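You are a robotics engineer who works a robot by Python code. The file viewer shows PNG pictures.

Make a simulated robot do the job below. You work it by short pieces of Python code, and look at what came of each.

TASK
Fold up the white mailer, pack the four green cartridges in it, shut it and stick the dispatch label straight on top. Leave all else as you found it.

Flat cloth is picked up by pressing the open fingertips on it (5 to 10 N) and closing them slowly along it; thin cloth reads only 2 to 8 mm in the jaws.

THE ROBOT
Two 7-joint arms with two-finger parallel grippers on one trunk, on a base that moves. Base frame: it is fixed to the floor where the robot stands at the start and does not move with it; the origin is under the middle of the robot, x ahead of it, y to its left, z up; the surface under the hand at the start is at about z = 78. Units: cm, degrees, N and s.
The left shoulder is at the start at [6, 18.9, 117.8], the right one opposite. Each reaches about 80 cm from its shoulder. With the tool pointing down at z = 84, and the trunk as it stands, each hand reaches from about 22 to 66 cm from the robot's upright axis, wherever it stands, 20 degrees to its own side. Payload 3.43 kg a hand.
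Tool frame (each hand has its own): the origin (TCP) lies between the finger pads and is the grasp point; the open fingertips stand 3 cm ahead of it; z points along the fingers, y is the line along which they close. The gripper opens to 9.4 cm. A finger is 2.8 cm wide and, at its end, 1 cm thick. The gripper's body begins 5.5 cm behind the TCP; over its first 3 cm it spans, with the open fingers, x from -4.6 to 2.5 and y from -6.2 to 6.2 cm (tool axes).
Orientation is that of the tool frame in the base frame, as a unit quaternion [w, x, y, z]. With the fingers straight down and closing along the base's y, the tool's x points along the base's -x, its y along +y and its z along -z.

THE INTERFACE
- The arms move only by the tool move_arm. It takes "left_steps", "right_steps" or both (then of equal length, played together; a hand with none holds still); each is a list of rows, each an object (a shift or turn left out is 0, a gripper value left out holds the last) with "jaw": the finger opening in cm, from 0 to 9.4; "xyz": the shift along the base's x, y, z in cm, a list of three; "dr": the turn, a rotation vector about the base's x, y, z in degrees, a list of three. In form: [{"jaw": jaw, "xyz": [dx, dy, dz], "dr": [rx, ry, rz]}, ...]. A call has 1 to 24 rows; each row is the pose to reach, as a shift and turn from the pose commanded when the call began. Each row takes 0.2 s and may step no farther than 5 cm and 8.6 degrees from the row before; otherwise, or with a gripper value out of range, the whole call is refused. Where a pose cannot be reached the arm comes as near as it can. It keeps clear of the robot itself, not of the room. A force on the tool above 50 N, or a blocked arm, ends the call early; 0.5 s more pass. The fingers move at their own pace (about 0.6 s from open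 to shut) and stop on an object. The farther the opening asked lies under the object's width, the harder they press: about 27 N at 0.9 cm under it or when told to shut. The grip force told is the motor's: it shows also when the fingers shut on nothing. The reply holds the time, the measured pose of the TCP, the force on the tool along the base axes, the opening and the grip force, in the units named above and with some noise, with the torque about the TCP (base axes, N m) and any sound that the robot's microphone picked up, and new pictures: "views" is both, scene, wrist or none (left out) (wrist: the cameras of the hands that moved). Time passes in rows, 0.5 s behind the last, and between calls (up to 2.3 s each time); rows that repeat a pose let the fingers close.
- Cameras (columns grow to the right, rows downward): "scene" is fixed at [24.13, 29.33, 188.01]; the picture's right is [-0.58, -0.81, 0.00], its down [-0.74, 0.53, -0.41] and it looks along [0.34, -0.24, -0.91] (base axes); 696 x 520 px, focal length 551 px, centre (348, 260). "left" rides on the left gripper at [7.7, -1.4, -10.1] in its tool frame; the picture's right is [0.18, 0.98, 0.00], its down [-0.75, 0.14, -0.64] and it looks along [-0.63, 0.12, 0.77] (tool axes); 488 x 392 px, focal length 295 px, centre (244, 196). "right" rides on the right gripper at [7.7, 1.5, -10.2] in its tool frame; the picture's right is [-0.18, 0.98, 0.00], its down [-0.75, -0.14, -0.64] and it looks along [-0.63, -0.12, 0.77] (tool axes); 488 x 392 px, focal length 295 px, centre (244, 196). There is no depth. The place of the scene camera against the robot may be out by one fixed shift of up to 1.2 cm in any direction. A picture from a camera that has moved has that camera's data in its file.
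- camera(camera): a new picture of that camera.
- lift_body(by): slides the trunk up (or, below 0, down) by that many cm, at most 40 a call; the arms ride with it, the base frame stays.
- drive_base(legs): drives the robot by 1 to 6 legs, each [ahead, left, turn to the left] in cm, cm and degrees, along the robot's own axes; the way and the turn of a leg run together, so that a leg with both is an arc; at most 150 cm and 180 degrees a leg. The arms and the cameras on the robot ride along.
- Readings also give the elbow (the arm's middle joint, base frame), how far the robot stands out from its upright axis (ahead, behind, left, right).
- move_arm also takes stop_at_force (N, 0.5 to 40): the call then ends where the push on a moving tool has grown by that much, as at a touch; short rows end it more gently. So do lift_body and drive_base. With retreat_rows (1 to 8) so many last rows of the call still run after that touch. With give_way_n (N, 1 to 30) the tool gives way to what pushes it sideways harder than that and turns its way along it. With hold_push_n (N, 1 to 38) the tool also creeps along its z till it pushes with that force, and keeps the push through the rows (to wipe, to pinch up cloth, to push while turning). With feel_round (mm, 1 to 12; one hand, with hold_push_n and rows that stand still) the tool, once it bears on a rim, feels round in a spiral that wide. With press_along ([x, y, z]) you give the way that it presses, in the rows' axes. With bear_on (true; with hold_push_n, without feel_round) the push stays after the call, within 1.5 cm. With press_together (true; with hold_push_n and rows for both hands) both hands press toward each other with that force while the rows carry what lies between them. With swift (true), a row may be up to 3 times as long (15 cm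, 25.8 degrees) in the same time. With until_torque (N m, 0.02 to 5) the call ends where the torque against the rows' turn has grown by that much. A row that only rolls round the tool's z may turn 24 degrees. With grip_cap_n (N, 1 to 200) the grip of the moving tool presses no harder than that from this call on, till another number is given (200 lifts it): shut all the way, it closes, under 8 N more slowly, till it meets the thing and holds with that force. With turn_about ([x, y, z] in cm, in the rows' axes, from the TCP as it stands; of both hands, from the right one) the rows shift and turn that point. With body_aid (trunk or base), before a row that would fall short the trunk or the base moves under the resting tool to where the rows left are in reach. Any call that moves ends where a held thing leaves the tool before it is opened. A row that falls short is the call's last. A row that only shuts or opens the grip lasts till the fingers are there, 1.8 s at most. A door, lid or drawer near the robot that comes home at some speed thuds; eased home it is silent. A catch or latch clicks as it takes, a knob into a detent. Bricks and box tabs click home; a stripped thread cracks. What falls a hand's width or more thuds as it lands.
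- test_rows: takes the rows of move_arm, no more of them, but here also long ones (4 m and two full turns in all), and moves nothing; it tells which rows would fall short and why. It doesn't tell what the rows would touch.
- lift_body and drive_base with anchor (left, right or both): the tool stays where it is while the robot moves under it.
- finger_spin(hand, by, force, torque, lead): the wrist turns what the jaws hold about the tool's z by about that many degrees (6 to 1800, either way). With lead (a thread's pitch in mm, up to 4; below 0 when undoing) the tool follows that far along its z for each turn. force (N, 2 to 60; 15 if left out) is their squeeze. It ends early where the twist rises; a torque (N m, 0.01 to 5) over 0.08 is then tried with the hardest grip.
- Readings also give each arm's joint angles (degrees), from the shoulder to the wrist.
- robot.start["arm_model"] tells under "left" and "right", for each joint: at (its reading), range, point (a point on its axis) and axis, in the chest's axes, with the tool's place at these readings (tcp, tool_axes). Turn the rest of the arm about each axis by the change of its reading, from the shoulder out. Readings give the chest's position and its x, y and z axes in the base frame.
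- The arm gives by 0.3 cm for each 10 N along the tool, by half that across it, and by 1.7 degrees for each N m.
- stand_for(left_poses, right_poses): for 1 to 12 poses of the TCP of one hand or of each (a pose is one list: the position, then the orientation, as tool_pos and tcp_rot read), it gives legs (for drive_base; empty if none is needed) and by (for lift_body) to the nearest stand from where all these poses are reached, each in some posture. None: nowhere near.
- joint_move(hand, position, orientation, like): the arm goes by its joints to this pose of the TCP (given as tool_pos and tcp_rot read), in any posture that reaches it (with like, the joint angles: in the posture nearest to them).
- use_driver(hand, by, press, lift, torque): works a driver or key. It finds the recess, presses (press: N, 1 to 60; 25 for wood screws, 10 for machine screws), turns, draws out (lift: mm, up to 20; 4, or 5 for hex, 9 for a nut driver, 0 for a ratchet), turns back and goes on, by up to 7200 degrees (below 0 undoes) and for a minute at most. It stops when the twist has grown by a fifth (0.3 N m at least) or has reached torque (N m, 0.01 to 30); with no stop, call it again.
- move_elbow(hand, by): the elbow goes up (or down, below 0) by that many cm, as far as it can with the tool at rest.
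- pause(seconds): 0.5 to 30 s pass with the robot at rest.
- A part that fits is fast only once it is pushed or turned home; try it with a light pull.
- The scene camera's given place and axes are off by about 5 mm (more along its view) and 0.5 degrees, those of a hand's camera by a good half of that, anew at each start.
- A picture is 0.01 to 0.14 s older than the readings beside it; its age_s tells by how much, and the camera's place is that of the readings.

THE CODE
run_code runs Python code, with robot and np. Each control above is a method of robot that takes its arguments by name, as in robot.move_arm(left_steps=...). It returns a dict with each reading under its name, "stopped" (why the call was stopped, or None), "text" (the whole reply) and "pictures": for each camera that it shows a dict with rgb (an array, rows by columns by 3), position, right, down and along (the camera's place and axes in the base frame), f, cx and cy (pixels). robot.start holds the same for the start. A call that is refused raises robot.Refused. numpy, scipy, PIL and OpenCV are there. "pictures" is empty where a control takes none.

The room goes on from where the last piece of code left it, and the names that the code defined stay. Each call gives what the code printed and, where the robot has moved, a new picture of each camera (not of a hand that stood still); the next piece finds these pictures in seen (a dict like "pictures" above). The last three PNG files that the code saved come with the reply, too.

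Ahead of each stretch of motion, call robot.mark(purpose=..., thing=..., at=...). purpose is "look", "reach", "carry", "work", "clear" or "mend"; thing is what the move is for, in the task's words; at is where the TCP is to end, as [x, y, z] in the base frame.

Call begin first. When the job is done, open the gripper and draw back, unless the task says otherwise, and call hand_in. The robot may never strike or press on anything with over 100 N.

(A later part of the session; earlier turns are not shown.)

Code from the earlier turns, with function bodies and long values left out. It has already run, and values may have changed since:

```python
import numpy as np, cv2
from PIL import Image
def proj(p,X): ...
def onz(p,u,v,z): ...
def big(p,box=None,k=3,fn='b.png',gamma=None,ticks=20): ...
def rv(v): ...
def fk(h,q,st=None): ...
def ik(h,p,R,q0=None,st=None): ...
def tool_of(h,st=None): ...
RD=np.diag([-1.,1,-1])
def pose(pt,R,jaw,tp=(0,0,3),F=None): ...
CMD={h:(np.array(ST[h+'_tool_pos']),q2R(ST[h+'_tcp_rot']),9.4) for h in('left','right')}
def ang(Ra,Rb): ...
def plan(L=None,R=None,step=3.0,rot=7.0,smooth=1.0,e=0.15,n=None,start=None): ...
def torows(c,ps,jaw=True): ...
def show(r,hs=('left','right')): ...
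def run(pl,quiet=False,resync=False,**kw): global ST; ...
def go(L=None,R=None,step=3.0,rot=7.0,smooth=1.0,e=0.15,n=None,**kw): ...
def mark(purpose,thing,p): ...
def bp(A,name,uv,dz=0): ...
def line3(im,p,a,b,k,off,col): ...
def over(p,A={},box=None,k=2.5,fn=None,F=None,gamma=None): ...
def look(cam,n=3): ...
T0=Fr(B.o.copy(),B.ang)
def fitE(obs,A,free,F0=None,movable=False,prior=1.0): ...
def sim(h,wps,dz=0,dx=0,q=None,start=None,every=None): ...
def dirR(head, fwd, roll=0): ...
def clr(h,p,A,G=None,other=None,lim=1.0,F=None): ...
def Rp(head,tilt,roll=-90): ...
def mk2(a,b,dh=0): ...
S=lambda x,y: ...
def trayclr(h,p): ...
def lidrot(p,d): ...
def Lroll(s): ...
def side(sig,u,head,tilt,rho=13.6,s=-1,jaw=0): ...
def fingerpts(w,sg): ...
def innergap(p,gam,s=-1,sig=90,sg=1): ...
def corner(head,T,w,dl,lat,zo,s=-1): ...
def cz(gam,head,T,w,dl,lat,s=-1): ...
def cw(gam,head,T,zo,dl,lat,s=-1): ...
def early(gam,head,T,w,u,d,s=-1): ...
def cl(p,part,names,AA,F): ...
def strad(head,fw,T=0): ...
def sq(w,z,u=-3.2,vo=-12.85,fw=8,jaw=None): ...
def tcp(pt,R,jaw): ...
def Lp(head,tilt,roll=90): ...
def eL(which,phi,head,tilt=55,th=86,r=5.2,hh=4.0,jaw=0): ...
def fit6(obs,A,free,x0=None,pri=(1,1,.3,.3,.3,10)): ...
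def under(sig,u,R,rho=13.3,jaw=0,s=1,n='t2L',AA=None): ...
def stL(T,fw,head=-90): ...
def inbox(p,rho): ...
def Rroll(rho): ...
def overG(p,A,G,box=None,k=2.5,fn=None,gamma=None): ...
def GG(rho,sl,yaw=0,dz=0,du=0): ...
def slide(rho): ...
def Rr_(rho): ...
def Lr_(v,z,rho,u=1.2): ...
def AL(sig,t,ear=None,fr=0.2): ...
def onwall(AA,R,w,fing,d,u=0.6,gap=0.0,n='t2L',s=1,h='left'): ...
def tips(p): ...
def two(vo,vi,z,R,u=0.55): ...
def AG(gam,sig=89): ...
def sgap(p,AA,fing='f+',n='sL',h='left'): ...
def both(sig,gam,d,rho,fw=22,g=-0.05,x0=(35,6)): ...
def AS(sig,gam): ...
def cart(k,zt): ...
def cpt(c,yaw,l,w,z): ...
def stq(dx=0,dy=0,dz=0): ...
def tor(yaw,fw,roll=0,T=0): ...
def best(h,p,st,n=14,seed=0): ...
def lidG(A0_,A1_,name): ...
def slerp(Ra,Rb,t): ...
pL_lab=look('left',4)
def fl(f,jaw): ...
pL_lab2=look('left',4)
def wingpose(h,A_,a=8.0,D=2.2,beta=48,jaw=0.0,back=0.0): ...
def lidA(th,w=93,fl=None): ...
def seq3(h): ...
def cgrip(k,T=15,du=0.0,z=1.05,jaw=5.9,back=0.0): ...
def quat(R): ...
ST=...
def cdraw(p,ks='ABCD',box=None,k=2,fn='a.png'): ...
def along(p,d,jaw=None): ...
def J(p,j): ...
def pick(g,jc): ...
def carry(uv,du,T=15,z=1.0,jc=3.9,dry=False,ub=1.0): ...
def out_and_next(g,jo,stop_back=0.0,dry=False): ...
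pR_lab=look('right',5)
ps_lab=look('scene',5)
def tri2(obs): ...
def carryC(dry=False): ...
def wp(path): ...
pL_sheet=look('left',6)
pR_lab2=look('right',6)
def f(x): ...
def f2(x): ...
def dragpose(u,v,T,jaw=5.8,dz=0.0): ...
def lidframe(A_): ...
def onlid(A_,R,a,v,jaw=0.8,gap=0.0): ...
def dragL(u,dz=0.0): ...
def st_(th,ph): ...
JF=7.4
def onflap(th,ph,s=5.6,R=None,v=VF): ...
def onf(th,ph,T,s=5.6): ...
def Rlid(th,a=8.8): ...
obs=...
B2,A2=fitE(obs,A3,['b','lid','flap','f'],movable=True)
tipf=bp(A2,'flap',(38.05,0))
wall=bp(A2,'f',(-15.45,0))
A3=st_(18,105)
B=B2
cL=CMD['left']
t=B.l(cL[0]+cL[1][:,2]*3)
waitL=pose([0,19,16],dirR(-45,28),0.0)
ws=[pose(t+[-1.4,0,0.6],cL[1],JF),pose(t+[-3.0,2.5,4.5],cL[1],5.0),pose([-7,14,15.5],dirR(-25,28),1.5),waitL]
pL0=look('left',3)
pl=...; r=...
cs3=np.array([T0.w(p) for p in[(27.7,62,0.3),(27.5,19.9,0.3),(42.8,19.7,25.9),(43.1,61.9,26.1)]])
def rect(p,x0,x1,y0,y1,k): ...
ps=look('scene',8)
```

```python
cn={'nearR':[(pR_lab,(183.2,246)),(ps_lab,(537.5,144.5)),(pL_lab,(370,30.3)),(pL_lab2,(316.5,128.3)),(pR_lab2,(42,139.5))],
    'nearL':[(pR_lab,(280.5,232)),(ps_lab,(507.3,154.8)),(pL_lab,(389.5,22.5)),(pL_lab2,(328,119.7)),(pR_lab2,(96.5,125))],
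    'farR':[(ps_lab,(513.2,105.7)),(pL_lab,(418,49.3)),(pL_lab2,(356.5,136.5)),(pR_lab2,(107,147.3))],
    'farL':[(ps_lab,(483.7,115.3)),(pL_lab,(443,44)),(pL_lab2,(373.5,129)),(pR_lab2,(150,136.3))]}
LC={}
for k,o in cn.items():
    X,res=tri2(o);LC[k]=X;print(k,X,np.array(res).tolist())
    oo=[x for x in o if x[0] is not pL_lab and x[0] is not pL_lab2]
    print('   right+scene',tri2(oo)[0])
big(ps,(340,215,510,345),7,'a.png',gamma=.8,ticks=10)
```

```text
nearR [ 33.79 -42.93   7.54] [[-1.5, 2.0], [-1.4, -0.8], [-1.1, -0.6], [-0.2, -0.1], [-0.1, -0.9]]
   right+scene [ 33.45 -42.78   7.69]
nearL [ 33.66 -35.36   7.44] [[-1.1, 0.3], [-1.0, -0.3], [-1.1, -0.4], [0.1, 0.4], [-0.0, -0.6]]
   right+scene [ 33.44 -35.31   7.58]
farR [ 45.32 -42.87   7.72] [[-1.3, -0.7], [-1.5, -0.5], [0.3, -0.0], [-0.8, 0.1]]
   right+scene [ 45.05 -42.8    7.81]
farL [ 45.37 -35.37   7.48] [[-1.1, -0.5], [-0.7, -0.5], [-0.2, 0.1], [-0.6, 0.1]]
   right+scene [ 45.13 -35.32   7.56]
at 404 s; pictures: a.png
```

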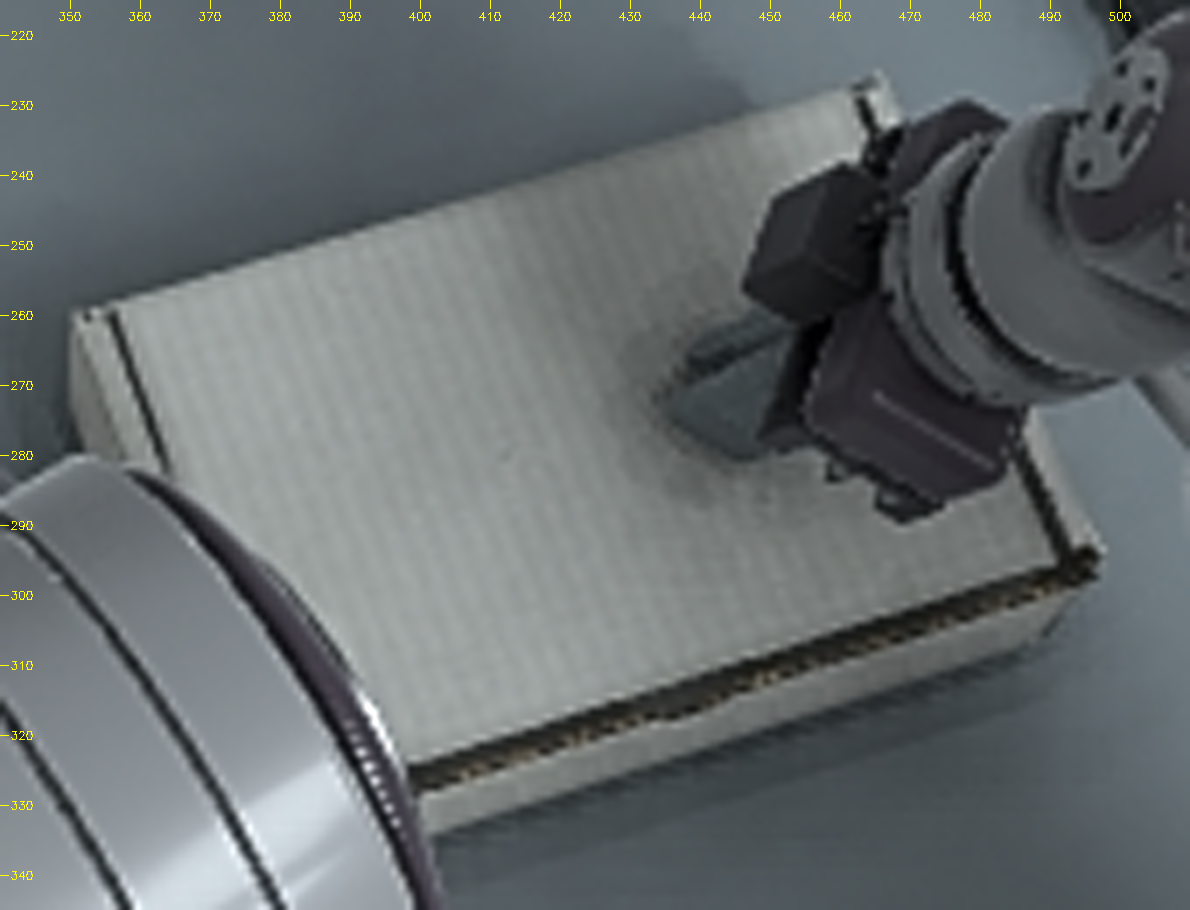

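```python
print('bar',tri2([(pR_lab,(298.5,241.5)),(ps_lab,(498,148)),(pR_lab2,(118.5,124.5))]))
print('disp front',T0.l(onz(pR_lab,296,178,78)).round(2),T0.l(onz(pR_lab,183,197,78)).round(2))
obs=[(ps,'lid',(31,-11.4),(491.3,296)),(ps,'b',[(15.45,12),(15.45,-12)],(358,258.2)),(ps,'b',[(15.45,12),(15.45,-12)],(455,228.8)),(ps,'lid',[(31,11),(31,-11)],(402,324.5)),
     (ps,'sR',(-8.1,-20.05),(497,293.5)),(ps,'sL',(8.1,20.05),(350.7,259.5)),(ps,'sR',(8.1,-20.05),(465.5,225.3)),(ps,'lid',[(16,11.4),(31,11.4)],(361,269.5)),
     (ps,'f',[(-15.45,12.2),(-15.45,-12.2)],(410,324.5)),(ps,'f',[(-15.45,12.2),(-15.45,-12.2)],(480,302.3))]
B3,A3=fitE(obs,st_(-1.3,92),['b','f'],movable=True,prior=.3)
print(T0.l(B3.o),B3.ang-T0.ang)
B,A=B3,A3
def labR(F,head,down):  # closing axis upright, camera on the left
    z=np.array([1,0,0.]);x=np.array([0,1.,0]);return F.R@rv([0,0,head])@rv([0,down,0])@np.c_[x,np.cross(z,x),z]
for hd in(0,12):
    gl=pose([35.45,-39.05,7.62],labR(T0,hd,5),2.5,F=T0)
    pp=pose([-3.7,-2.05,9.3],labR(B,hd,10),0)
    c=CMD['right']
    mid=pose([0,-22,16],slerp(c[1],gl[1],.55),2.5)
    ws=[along(c,-4),mid,along(gl,-6),gl,(gl[0]+[0,0,6],gl[1],0),pose([-3.7,-15,14],pp[1],0),pp,along(pp,-3.5)]
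    sim('right',ws);print(robot.test_rows(right_steps=torows(c,ws))['text'])
```

```text
bar (array([ 35.84, -34.18,   7.41]), [array([-1.3,  1.3]), array([-1. ,  0.5]), array([-0.9,  0.4])])
disp front [ 37.19 -33.23   0.  ] [ 37.26 -44.73   0.  ]
shift [-0.38 -0.36 -1.03] {'b': 91.5, 'f': 84.9} res [-0.3 -0.6 -0.8 -0.9  0.5 -0.1  0.6  1.2 -0.7 -1.  -0.4 -0.1 -0.2  0.2]
[13.41 -5.94  0.  ] -2.7457891051413963
[-10.  11.  64.  75.  48.  17. -81.] err 0.0 J6 [ -7. -12.  33.] elb [-23. -15.  55.]
[  32.   -2.   95.   65.  104.   55. -106.] err 1.2 J6 [-17. -34.  27.] elb [-29. -27.  50.]
[ 24.  64.  80.   2. 151.  54. -74.] err 3.0 J6 [ -6. -33.  10.] elb [-23. -27.  31.]
[ 21.  79.  58.   2. 152.  47. -72.] err 0.0 J6 [  0. -33.  10.] elb [-19. -27.  28.]
[ 21.  61.  71.   5. 151.  46. -71.] err 0.0 J6 [  0. -33.  16.] elb [-20. -27.  33.]
[  8. -15.  95.  90. 164.  55. -84.] err 11.1 J6 [-22. -21.  27.] elb [-30. -21.  53.]
[ -6.   8.  95.  67. 164.  55. -80.] err 17.0 J6 [-17. -16.  21.] elb [-25. -17.  47.]
[ -6.  -2.  95.  80. 164.  55. -80.] err 18.1 J6 [-20. -16.  24.] elb [-27. -17.  50.]
right hand would fall short: row 2, 3, 6, 7, 8 (row 2: joint 3, 6 at its end (1 is at the shoulder); short by 0.8 cm and 3.0 degrees; another posture of the arm reaches the last pose; with body_aid the robot looks for a place from which the rows are in reach)
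[-10.  11.  64.  75.  48.  17. -81.] err 0.0 J6 [ -7. -12.  33.] elb [-23. -15.  55.]
[ 33.  -1.  95.  58.  93.  55. -97.] err 1.7 J6 [-15. -35.  27.] elb [-29. -27.  50.]
[ 30.  70.  69.   2. 128.  55. -60.] err 3.6 J6 [ -4. -39.  11.] elb [-22. -30.  30.]
[ 26.  86.  46.   2. 129.  52. -57.] err 0.1 J6 [  1. -38.  10.] elb [-19. -30.  26.]
[ 26.  68.  61.   5. 129.  51. -56.] err 0.0 J6 [  1. -38.  16.] elb [-19. -29.  32.]
[  4. -14.  95.  88. 164.  55. -86.] err 9.4 J6 [-21. -20.  27.] elb [-30. -20.  53.]
[ -9.  10.  95.  65. 164.  55. -82.] err 13.0 J6 [-17. -14.  21.] elb [-25. -16.  47.]
[ -9.  -1.  95.  78. 164.  55. -83.] err 14.2 J6 [-20. -15.  24.] elb [-27. -16.  50.]
right hand would fall short: row 2, 3, 4, 5, 6, 7, 8 (row 2: joint 3, 6 at its end (1 is at the shoulder); short by 1.8 cm and 7.0 degrees; another posture of the arm reaches the last pose; with body_aid the robot looks for a place from which the rows are in reach)
at 404 s; pictures: scene
```

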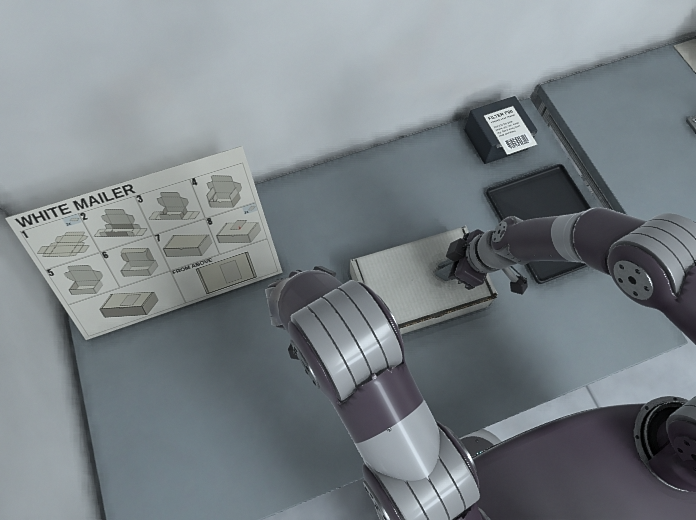

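```python
def rolled(tilt,roll,F=None): return (F or T0).R@rv([0,-tilt,0])@rv([0,0,roll])@RD
for rr in(90,-90): print(rr,ang(rolled(85,rr),labR(T0,0,5)))
RS=-90 if ang(rolled(85,-90),labR(T0,0,5))<1 else 90
gl=pose([35.3,-39.05,7.62],labR(T0,0,5),2.5,F=T0)
pp=pose([-3.85,-2.05,9.3],labR(B,0,10),0)
c=CMD['right']
ws=[along(c,-3),pose([1,-14,15.5],dirR(15,48),2.5),pose([20,-30,13],rolled(68,RS*.45),2.5,F=T0),along(gl,-6),gl,(gl[0]+[0,0,6],gl[1],0),pose([-3.7,-15,14],pp[1],0),pp,along(pp,-3.5)]
sim('right',ws);print(robot.test_rows(right_steps=torows(c,ws))['text'])
print('camera right')
gl2=pose([35.3,-39.05,7.62],rolled(85,-RS),2.5,F=T0);pp2=pose([-3.85,-2.05,9.3],rolled(80,-RS,B),0)
ws2=[along(c,-3),pose([1,-14,15.5],dirR(15,48),2.5),pose([20,-30,13],rolled(68,-RS*.45),2.5,F=T0),along(gl2,-6),gl2,(gl2[0]+[0,0,6],gl2[1],0),pose([-3.7,-15,14],pp2[1],0),pp2,along(pp2,-3.5)]
sim('right',ws2);print(robot.test_rows(right_steps=torows(c,ws2))['text'])
```

```text
90 180.0
-90 1.4898272601542485e-14
[-10.  13.  64.  73.  49.  17. -82.] err 0.0 J6 [ -7. -11.  32.] elb [-23. -15.  54.]
[   0.  -18.   95.   78.  156.   23. -166.] err 0.0 J6 [-16. -19.  31.] elb [-31. -19.  54.]
[  14.   11.   95.   57.  164.   52. -134.] err 0.2 J6 [-14. -25.  22.] elb [-25. -23.  47.]
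[ 24.  64.  80.   3. 151.  55. -75.] err 0.0 J6 [ -6. -33.  10.] elb [-22. -27.  31.]
[ 21.  79.  58.   2. 152.  47. -72.] err 0.0 J6 [  0. -33.  10.] elb [-19. -27.  28.]
[ 21.  61.  71.   5. 151.  46. -71.] err 0.0 J6 [  0. -33.  16.] elb [-20. -27.  33.]
[  8. -15.  95.  90. 164.  55. -84.] err 11.1 J6 [-22. -21.  27.] elb [-30. -21.  53.]
[ -6.   8.  95.  67. 164.  55. -80.] err 17.1 J6 [-17. -16.  21.] elb [-25. -17.  47.]
[ -6.  -3.  95.  80. 164.  55. -80.] err 18.2 J6 [-20. -16.  24.] elb [-27. -17.  50.]
right hand would fall short: row 7, 8, 9 (row 7: joint 3, 5, 6 at its end (1 is at the shoulder); short by 23.2 cm and 5.0 degrees; the last pose is in reach with the trunk moved by 5.0 cm; with body_aid the robot looks for a place from which the rows are in reach)
camera right
[-10.  13.  64.  73.  49.  17. -82.] err 0.0 J6 [ -7. -11.  32.] elb [-23. -15.  54.]
[   0.  -18.   95.   78.  156.   23. -166.] err 0.0 J6 [-16. -19.  31.] elb [-31. -19.  54.]
[  21.    9.   95.   39.  119.   30. -172.] err 9.7 J6 [ -8. -31.  28.] elb [-26. -25.  47.]
[  19.   48.   74.    2.   77.   14. -172.] err 18.3 J6 [  4. -33.  26.] elb [-19. -26.  38.]
[  20.  132.  -26.    2.   80.   20. -172.] err 13.2 J6 [  9. -35.  15.] elb [-17. -27.  20.]
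[  21.  128.  -26.    2.   80.   23. -172.] err 11.3 J6 [ 10. -37.  19.] elb [-16. -28.  22.]
[ -24.  155.  -12.    2.   36.  -80. -110.] err 28.6 J6 [-14.  -5. -11.] elb [-30. -14.  10.]
[ -53.  155.  -26.    2.   73.  -79. -137.] err 26.3 J6 [-20.  13.  -4.] elb [-33.  -6.  12.]
[ -59.  155.  -26.    2.   79.  -86. -139.] err 21.3 J6 [-24.  15.  -4.] elb [-34.  -5.  12.]
right hand would fall short: row 3, 4, 5, 6, 7, 8, 9 (row 3: joint 2, 3, 7 at its end (1 is at the shoulder); short by 10.4 cm and 37.0 degrees; the last pose is in reach with the trunk moved by 5.0 cm; with body_aid the robot looks for a place from which the rows are in reach)
at 404 s; pictures: scene
```

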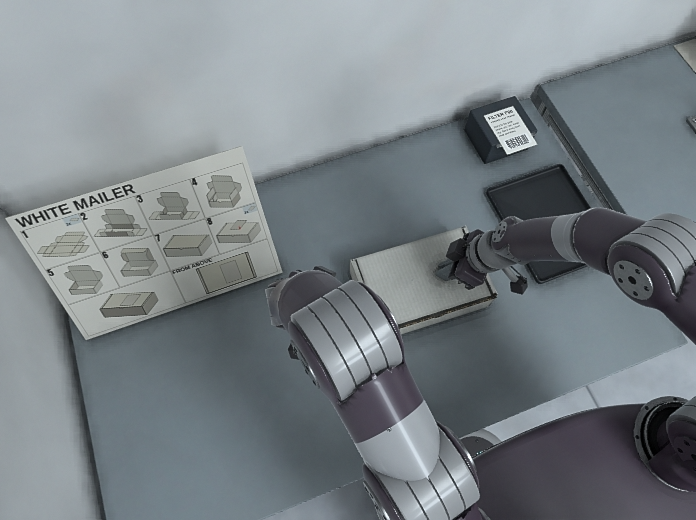

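```python
def PL(p): return [float(x) for x in p[0]]+quat(p[1])
for nm,ps_ in(('cam right',[along(gl2,-6),gl2,pp2,along(pp2,-3.5)]),('cam left',[along(gl,-6),gl,pp,along(pp,-3.5)])):
    print(nm,robot.stand_for(right_poses=[PL(p) for p in ps_])['text'])
    for p in ps_:
        q,e=ik('right',p[0],p[1],[10,45,80,30,-20,-60,-75 if nm=='cam right' else 105]);print(q.round(0),'%.1f'%e,B.l(fk('right',q)[2][5]).round(0),B.l(fk('right',q)[2][3]).round(0))
print(ST['chest position'],B.l(np.array(ST['chest position'])))
for dz in(-8,-4,4):
    for p in (gl2,pp2,along(pp2,-3.5)):
        q,e=ik('right',p[0],p[1],[10,45,80,30,-20,-60,-75],stq(0,0,dz));print(dz,q.round(0),'%.1f'%e)
```

```text
cam right legs: []
by: -20.0
[ 24.  62.  69.  22. -27. -61. -78.] 0.0 [ -6. -33.  10.] [-20. -28.  33.]
[ 21.  77.  51.  17. -26. -53. -75.] 0.0 [  0. -33.  10.] [-17. -28.  30.]
[-46.  31.  93.  55.  50. -79. -91.] 0.0 [-27.  -2.  13.] [-30.  -5.  40.]
[-54.  28.  95.  60.  56. -81. -88.] 0.0 [-30.  -2.  14.] [-32.  -4.  41.]
cam left legs: []
by: -20.0
[ 24.  62.  69.  22. -27. -61. 102.] 0.0 [ -6. -33.  10.] [-20. -28.  33.]
[ 21.  77.  51.  17. -26. -53. 105.] 0.0 [  0. -33.  10.] [-17. -28.  30.]
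[-47.  31.  93.  54.  50. -79.  89.] 0.0 [-27.  -2.  13.] [-30.  -5.  40.]
[-54.  28.  94.  60.  56. -81.  92.] 0.0 [-30.  -2.  14.] [-32.  -4.  41.]
[1.12, 4.91, 116.62] [-48.93  -1.32  38.62]
-8 [ 21.  55.  65.  23. -27. -51. -74.] 0.0
-8 [-46.  12.  88.  78.  50. -78. -92.] 0.0
-8 [-54.  10.  87.  84.  57. -80. -89.] 0.0
-4 [ 21.  65.  59.  20. -26. -52. -75.] 0.0
-4 [-46.  21.  92.  66.  50. -79. -91.] 0.0
-4 [-54.  18.  92.  72.  56. -81. -88.] 0.0
4 [ 21.  90.  40.  15. -26. -53. -75.] 0.0
4 [-47.  44.  92.  44.  50. -80. -90.] 0.0
4 [-54.  40.  94.  49.  56. -82. -87.] 0.0
at 404 s; pictures: scene
```

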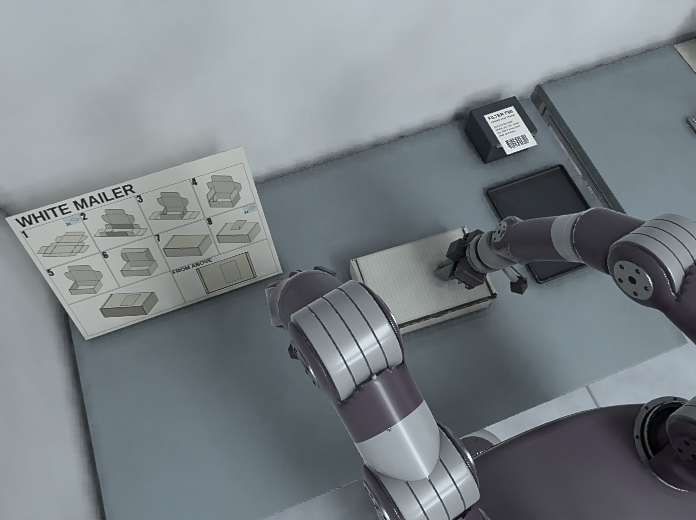

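```python
print('pinch',robot.stand_for(right_poses=[PL(p) for p in (along(gl2,-6),gl2,(gl2[0]+[0,0,4],gl2[1],0))])['text'])
for d in(5,8,11):
    print(d,robot.stand_for(right_poses=[PL((p[0]+T0.d([d,0,0]),p[1])) for p in (pp2,along(pp2,-4.5))])['text'])
c=CMD['right'];upR=(c[0]+[0,0,6.0],c[1],0.8)
q0=sim('right',[upR])
preLab=along(gl2,-6)
q1,e=ik('right',preLab[0],preLab[1],[24,62,69,22,-27,-61,-78])
for t in np.linspace(0,1,11):
    p,R,_=fk('right',q0+(q1-q0)*t);print(T0.l(p+R[:,2]*3).round(1),clr('right',(p,R,2.5),A,lim=3),trayclr('right',(p,R,2.5)))
print(trayclr('right',gl2))
```

```text
pinch legs: []
by: -10.0
5 legs: []
by: 0.0
8 legs: []
by: 0.0
11 legs: []
by: 0.0
[-11.  13.  57.  78.  42.  19. -73.] err 0.0 J6 [ -6. -11.  36.] elb [-23. -15.  57.]
[12.9 -9.9 13.8] {} None
[ 17.1 -14.6  11.8] {} None
[ 20.9 -19.2  10.3] {'f+/b': 2.1, 'f+/lid': 1.7, 'f+/wR': 1.7, 'f+/ebR': 1.7, 'f+/sR': 1.2, 'f+/t1R': 1.2, 'f+/t2R': 1.4} 19.4
[ 24.2 -23.5   9.2] {} 13.9
[ 26.9 -27.5   8.5] {} 8.9
[ 29.  -31.    8.1] {} 6.2
[ 30.5 -33.8   8. ] {} 5.8
[ 31.2 -36.1   8. ] {} 5.6
[ 31.3 -37.7   8. ] {} 4.5
[ 30.7 -38.7   8.1] {} 3.5
[ 29.3 -39.1   8.1] {'body/table': 2.7} 2.7
2.2
at 404 s; pictures: scene
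```

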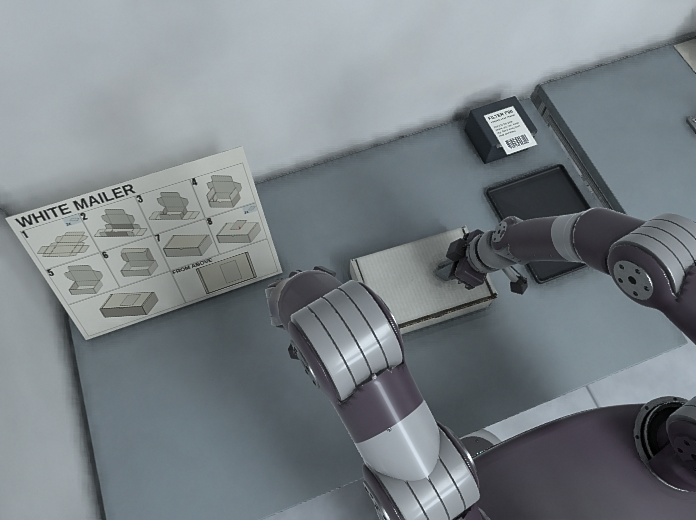

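```python
upR=(c[0]+B.d([0.5,-1.5,7.5]),c[1],2.6)
mark('clear','lid of the white mailer',upR)
r=go(R=[upR],step=2.6,e=0.2)
ps_shut=look('scene',3);pL_shut=look('left',3)
preLab=along(gl2,-6);preLab=(preLab[0],preLab[1],2.6)
mark('reach','dispatch label',preLab)
r=robot.joint_move(hand='right',position=[float(x) for x in preLab[0]],orientation=quat(preLab[1]),like=[float(x) for x in q1]);ST=r
CMD['right']=preLab;show(r,['right']);print(r['right_joint angles'])
pR=look('right',4);ps=look('scene',4);pL=look('left',3)
def labdraw(p,C,box=None,k=2,fn=None,gamma=None):
    im=big(p,box,k,None,gamma);off=np.array(box[:2]) if box else np.zeros(2)
    for i in range(4): line3(im,p,C[i],C[(i+1)%4],k,off,(255,40,40))
    if fn: Image.fromarray(im).save(fn)
    return im
LW=[T0.w(x) for x in[(33.45,-42.8,7.62),(33.45,-35.3,7.62),(45.08,-35.3,7.62),(45.08,-42.8,7.62)]]
labdraw(pR,LW,None,2.5,'a.png')
over(ps,A,(330,190,530,360),5,'c.png')
over(pL,A,None,2,'b.png')
```

```text
right t405.3 tip [ 0.02 -5.55 15.24] err [-0.13 -0.06 -0.04] 0.3deg F [ 0.16 -0.16  0.2 ] T [ 0.02 -0.02  0.03] jaw 2.67 0.1
   > right joints allow a turn about the tool's z of: [270.0, -120.0]
   > stops so far: 2, the hardest at 62 N
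right t407.2 tip [ 17.39 -32.44   8.11] err [-0.09 -0.14 -0.01] 0.4deg F [ 0.29  0.72 -0.2 ] T [-0.    0.01  0.  ] jaw 2.67 0.2
   > stops so far: 2, the hardest at 62 N
[23.8, 59.3, 70.3, 24.9, -26.8, -61.7, -78.8]
at 407 s; pictures: scene, right, a.png, c.png, b.png
```

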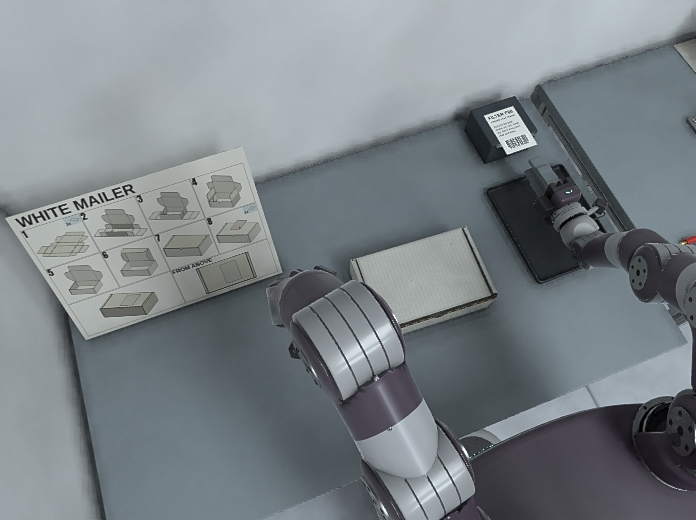

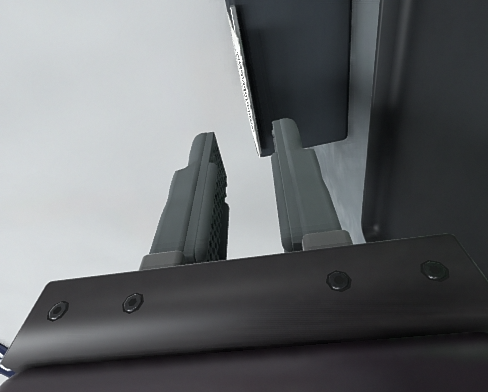

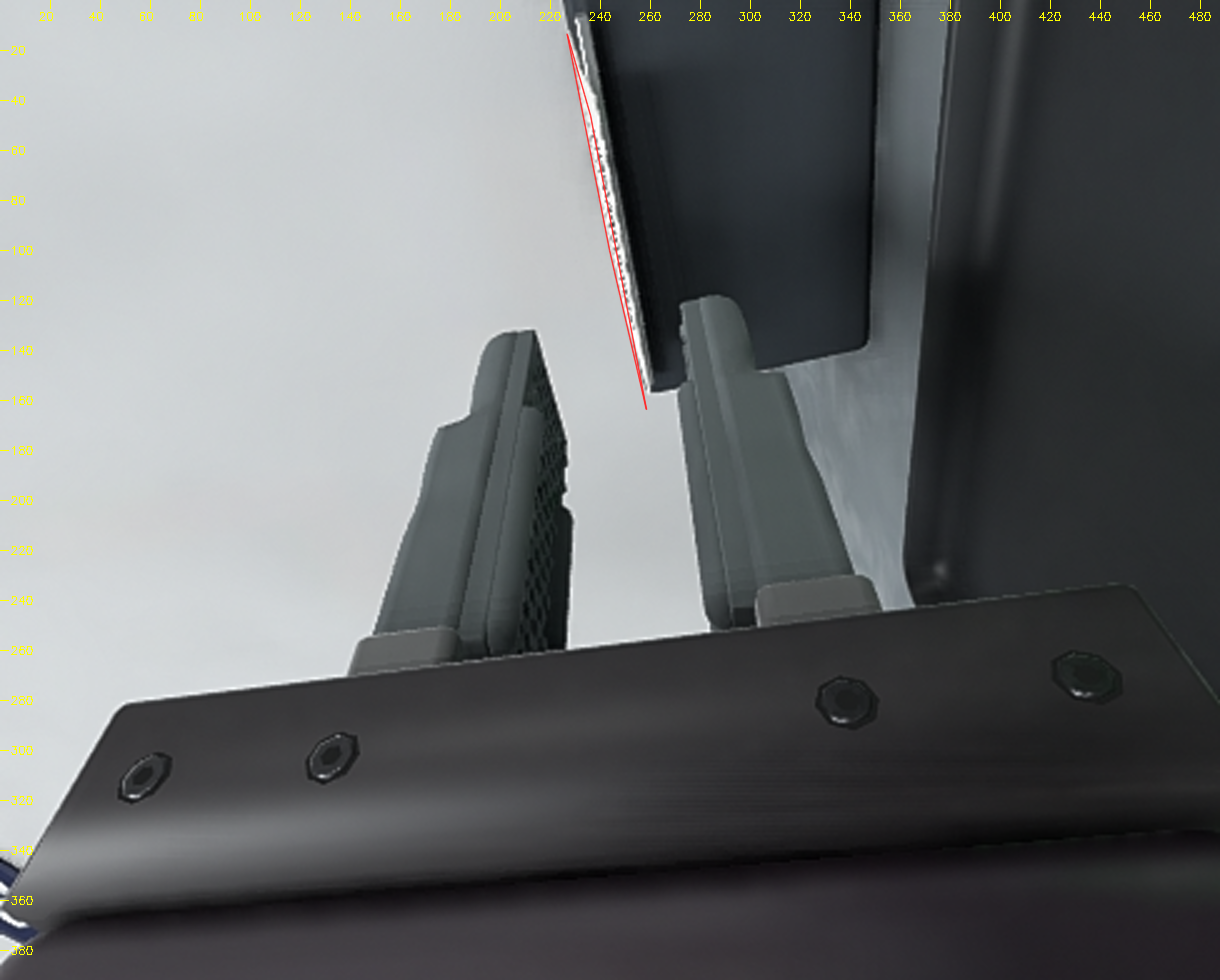

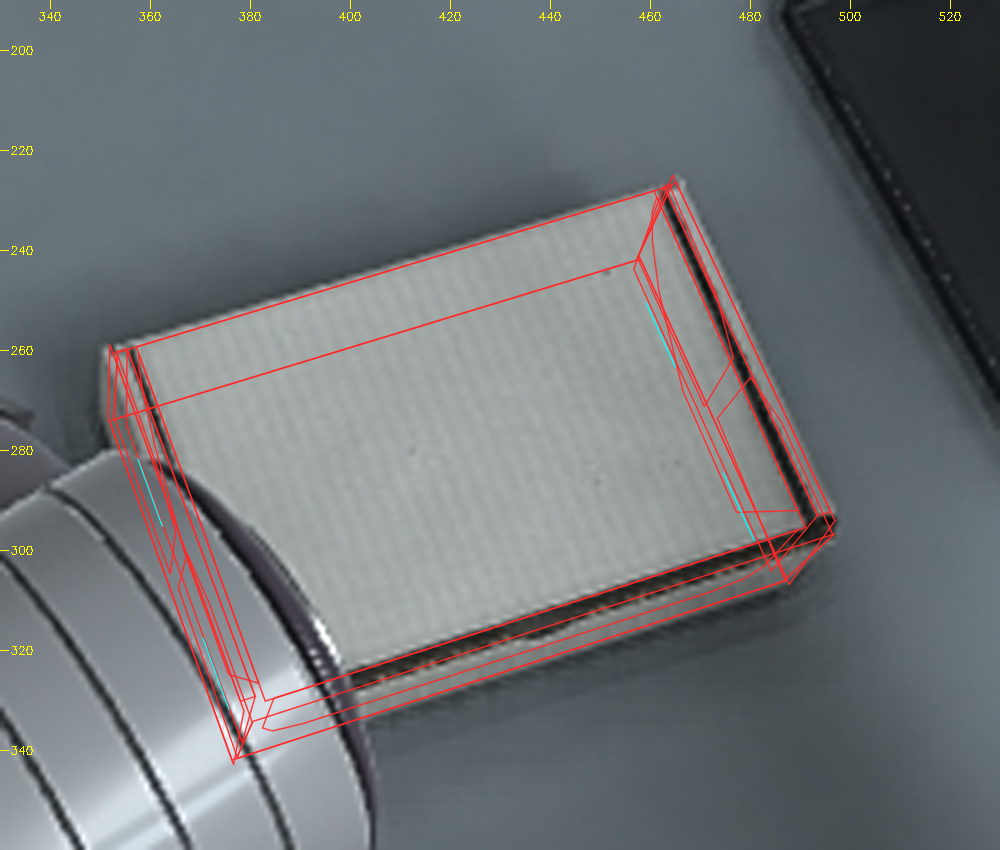

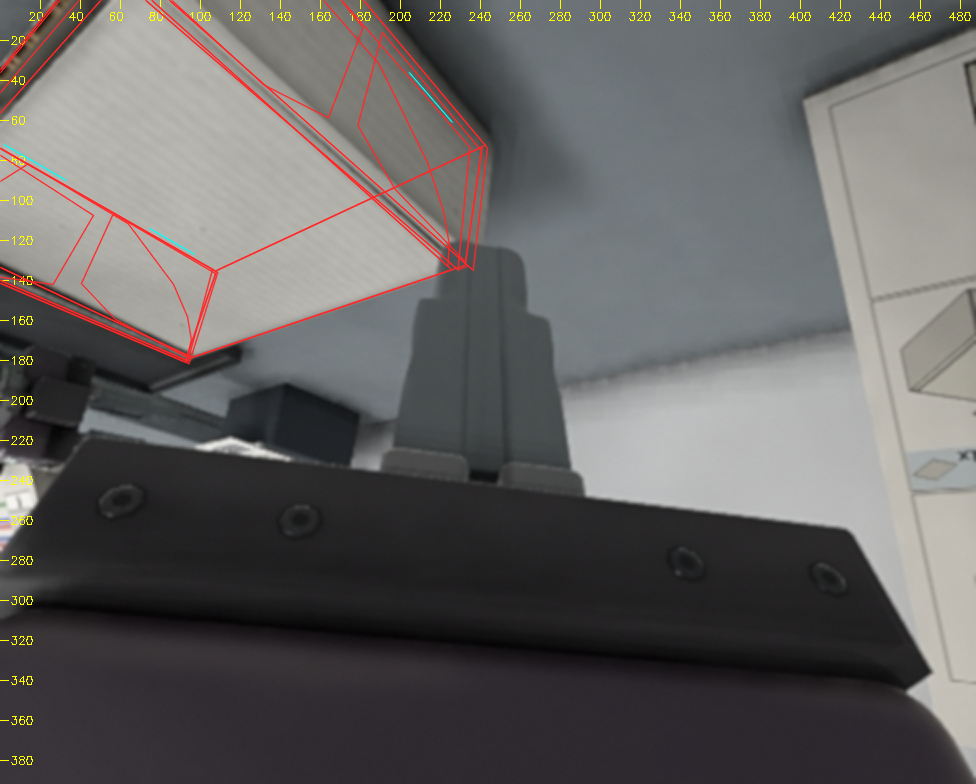

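```python
pR=look('right',8);pR_lab3=pR
a=big(pR,(215,0,285,90),10,None,ticks=10);b=big(pR,(225,85,295,175),10,None,ticks=10)
Image.fromarray(np.hstack([a,b])).save('a.png')
for z in(7.62,7.45): print([proj(pR,T0.w(np.r_[T0.l(x)[:2],z])).round(1) for x in LW], proj(pR,T0.w([35.84,-34.18,z-.15])).round(1), proj(pR,T0.w([35.84,-43.9,z-.15])).round(1),proj(pR,T0.w([37.2,-33.2,z-.1])).round(1))
print(T0.l(pR['position']))
big(ps,(480,95,590,215),8,'b.png',gamma=.7,ticks=10)
```

```text
[array([236.1,  46.1]), array([258.4, 163.6]), array([243.7, 100. ]), array([226.7,  13.5])] [258.7 158.4] [231.9  14.7] [257.9 159.7]
[array([239.2,  45.4]), array([260.8, 163.1]), array([245.3,  99.7]), array([228.7,  13. ])] [260.8 157.9] [234.8  14. ] [259.9 159.3]
[ 16.49 -46.56   8.  ]
at 407 s; pictures: a.png, b.png
```

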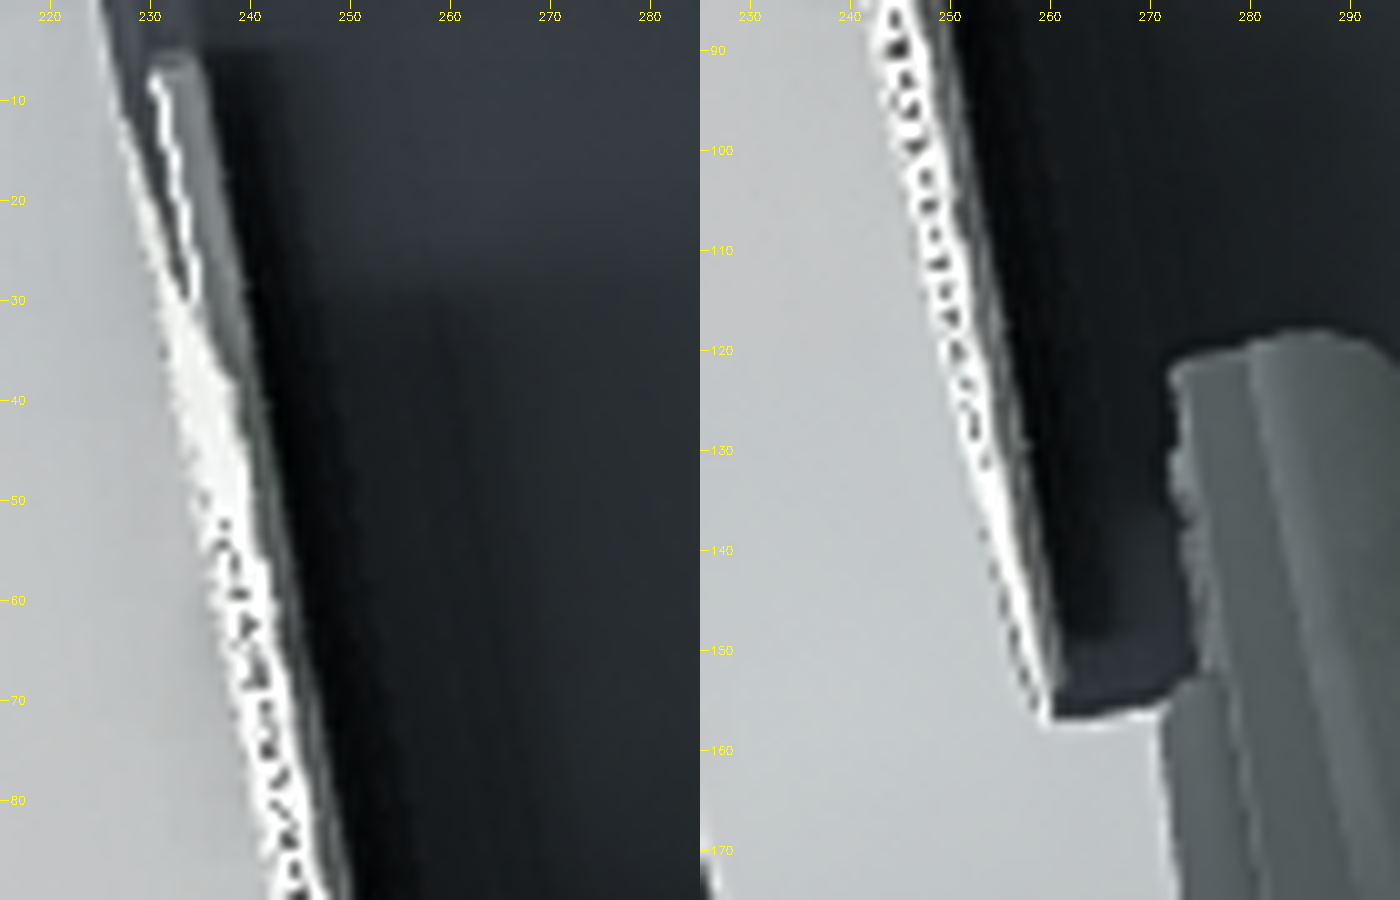

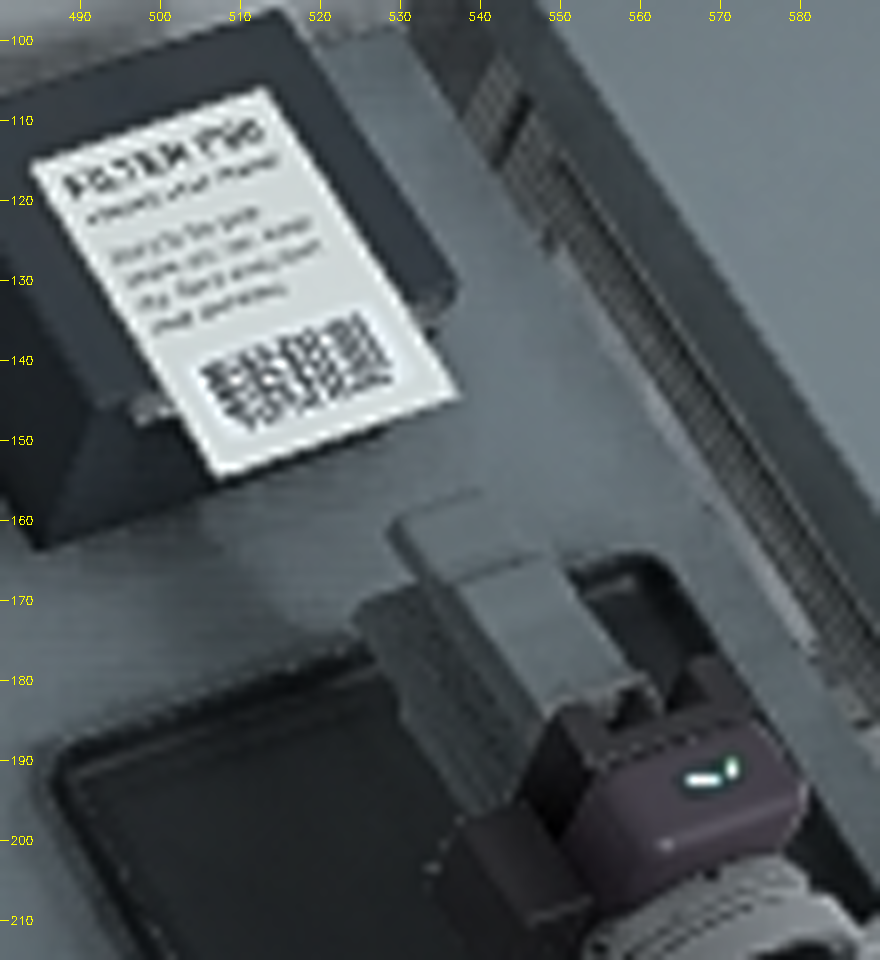

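```python
print(tri2([(pR_lab,(183.2,246)),(pR_lab2,(42,139.5)),(pR_lab3,(238.3,38.5))]))
print(tri2([(pR_lab,(280.5,232)),(pR_lab2,(96.5,125)),(pR_lab3,(259.7,157.5))]))
print('bar R',tri2([(pR_lab,(181,259)),(pR_lab3,(231,7)),(pR_lab2,(51,141))]))
print('bar L',tri2([(pR_lab,(298.5,244)),(pR_lab2,(118.5,125.5)),(pR_lab3,(260,154))]))
t,Rt=tool_of('right',ST)
print([proj(ps,t+Rt@[a,-2.67/2-0.9,3]).round(1) for a in(1.4,-1.4)],[proj(ps,t+Rt@[a,2.67/2,3]).round(1) for a in(1.4,-1.4)],T0.l(t+Rt[:,2]*3))
```

```text
(array([ 33.87, -42.97,   7.46]), [array([-1.5,  1.6]), array([ 0.1, -1.4]), array([-0.5,  1.7])])
(array([ 33.81, -35.42,   7.42]), [array([-1.6,  1.2]), array([ 0.5, -0.4]), array([0.5, 1.3])])
bar R (array([ 36.34, -44.12,   7.33]), [array([-1.3,  1.3]), array([1.9, 1.5]), array([ 0.2, -0.1])])
bar L (array([ 36.22, -34.23,   7.35]), [array([-1.7,  0.2]), array([ 0.6, -0.6]), array([-0.6,  1. ])])
[array([540.5, 154.8]), array([529. , 158.7])] [array([536.1, 165.3]), array([524.9, 169.1])] [ 29.22 -39.18   8.11]
at 407 s; pictures: none, as the robot has not moved
```

```python
c=CMD['right'];t,Rt=tool_of('right',ST);err=t-c[0]
gl2=pose([35.75,-39.2,7.42],rolled(85,-RS),2.2,F=T0);gl2=(gl2[0]-err*[1,1,0]*.7,gl2[1],2.2)
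mark('reach','dispatch label',gl2)
r=run(plan(R=[along(gl2,-2.6)],step=1.6,e=0)|{} if False else plan(R=[gl2],step=1.3,e=0.2),stop_at_force=6)
pR_a=look('right',3);ps_a=look('scene',3)
t,Rt=tool_of('right',ST);print(T0.l(t+Rt[:,2]*3))
if not r['stopped']:
    r=run({'right':[J(gl2,0.0)]*3},grip_cap_n=200)
pR=look('right',3);ps=look('scene',3)
Image.fromarray(np.hstack([big(pR_a,(150,0,340,260),3.5,None),big(pR,(150,0,340,260),3.5,None)])).save('a.png')
big(ps,(470,90,580,200),8,'b.png',gamma=.7,ticks=10)
```

```text
right t410.4 tip [ 24.03 -32.07   7.36] err [ 0.06 -0.03 -0.04] 0.4deg F [-0.22  0.03  0.7 ] T [ 0.01 -0.04 -0.05] jaw 2.26 0.0
   > right joints allow a turn about the tool's z of: [250.0, -100.0]
   > stops so far: 2, the hardest at 62 N
[ 35.88 -39.13   7.36]
right t411.4 tip [ 23.87 -32.03   7.69] err [-0.1   0.02  0.24] 0.7deg F [-1.24 -0.39  4.2 ] T [ 0.01 -0.19  0.02] jaw 0.02 26.9
   > right joints allow a turn about the tool's z of: [250.0, -100.0]
   > stops so far: 2, the hardest at 62 N
at 411 s; pictures: scene, right, a.png, b.png
```

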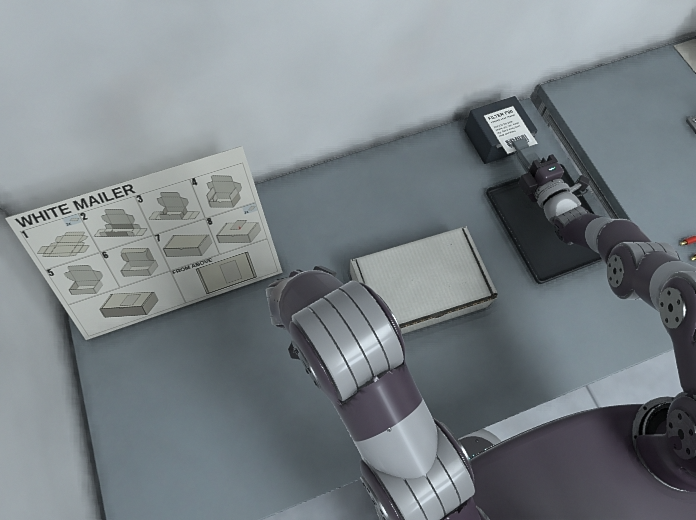

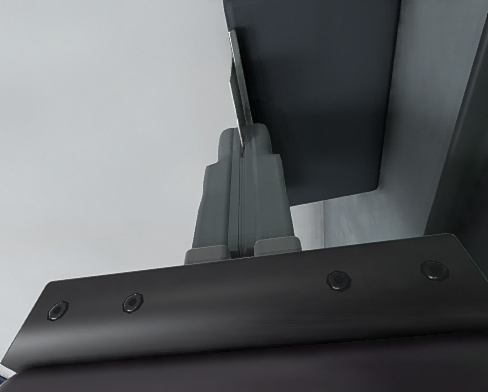

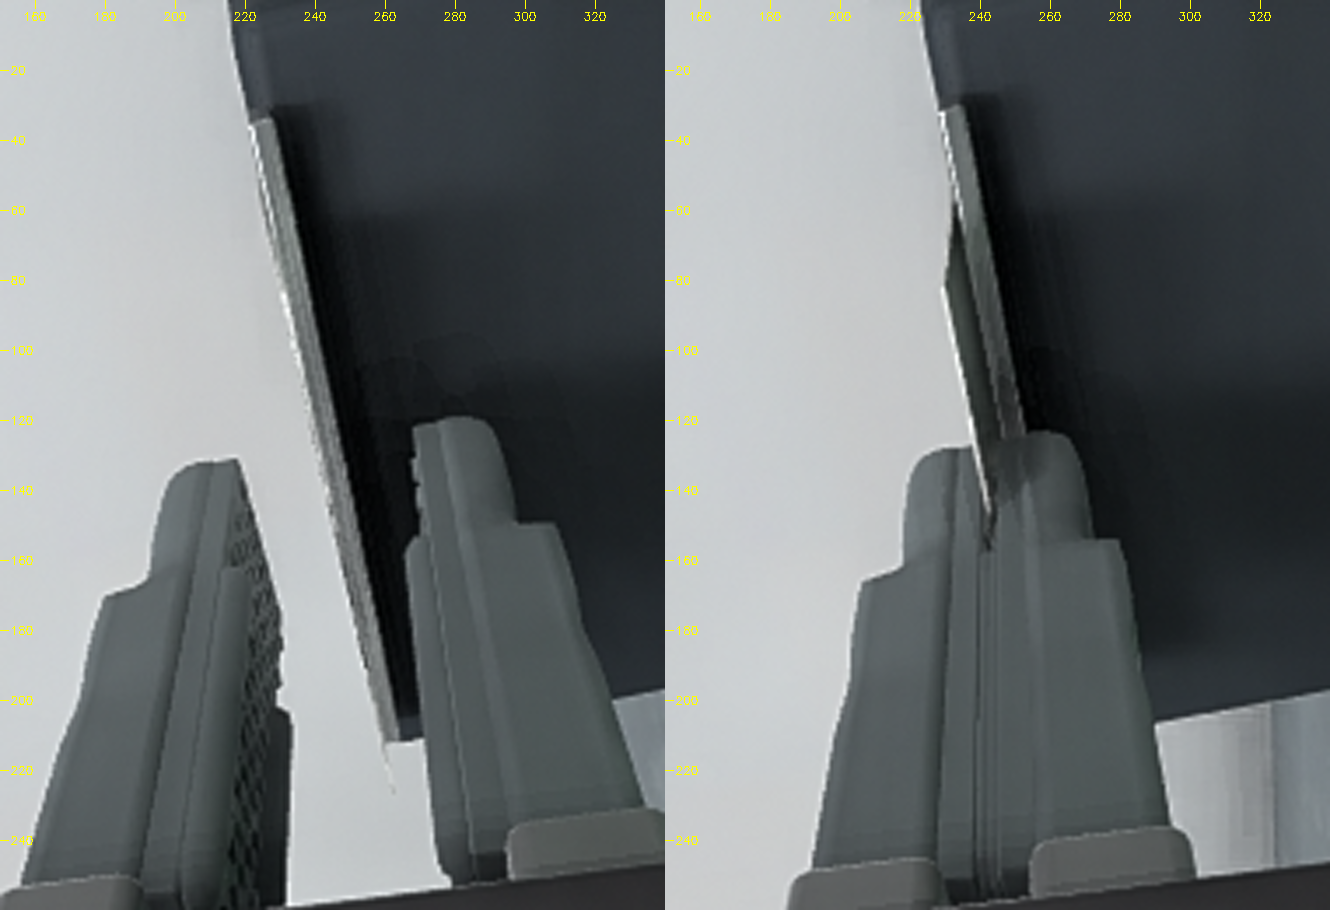

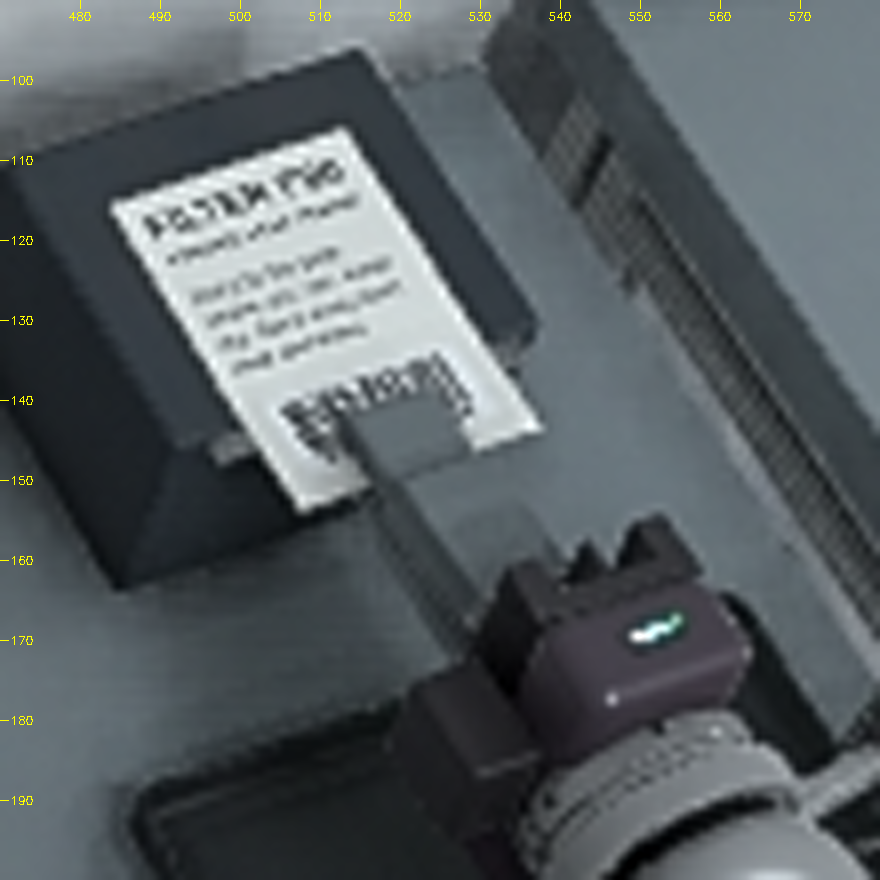

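```python
c=CMD['right']
p1=(c[0]+T0.d([-0.3,0,1.5]),c[1],0.0);p2=(c[0]+T0.d([-2.0,0,4.5]),c[1],0.0)
mark('carry','dispatch label',p2)
r=run(plan(R=[p1,p2],step=0.5,e=0.1,smooth=0.3),stop_at_force=16)
pR=look('right',3);ps=look('scene',3);pL=look('left',2)
big(ps,(470,80,590,200),7,'b.png',gamma=.7,ticks=10)
big(pR,(120,0,360,260),3.5,'a.png',ticks=20)
```

```text
right t414.2 tip [ 21.96 -32.21  11.9 ] err [-0.01 -0.08 -0.02] 0.3deg F [ 0.88 -0.45 -1.1 ] T [-0.03  0.01 -0.02] jaw 0.02 27.0
   > right joints allow a turn about the tool's z of: [250.0, -100.0]
   > stops so far: 2, the hardest at 62 N
at 414 s; pictures: scene, right, b.png, a.png
```

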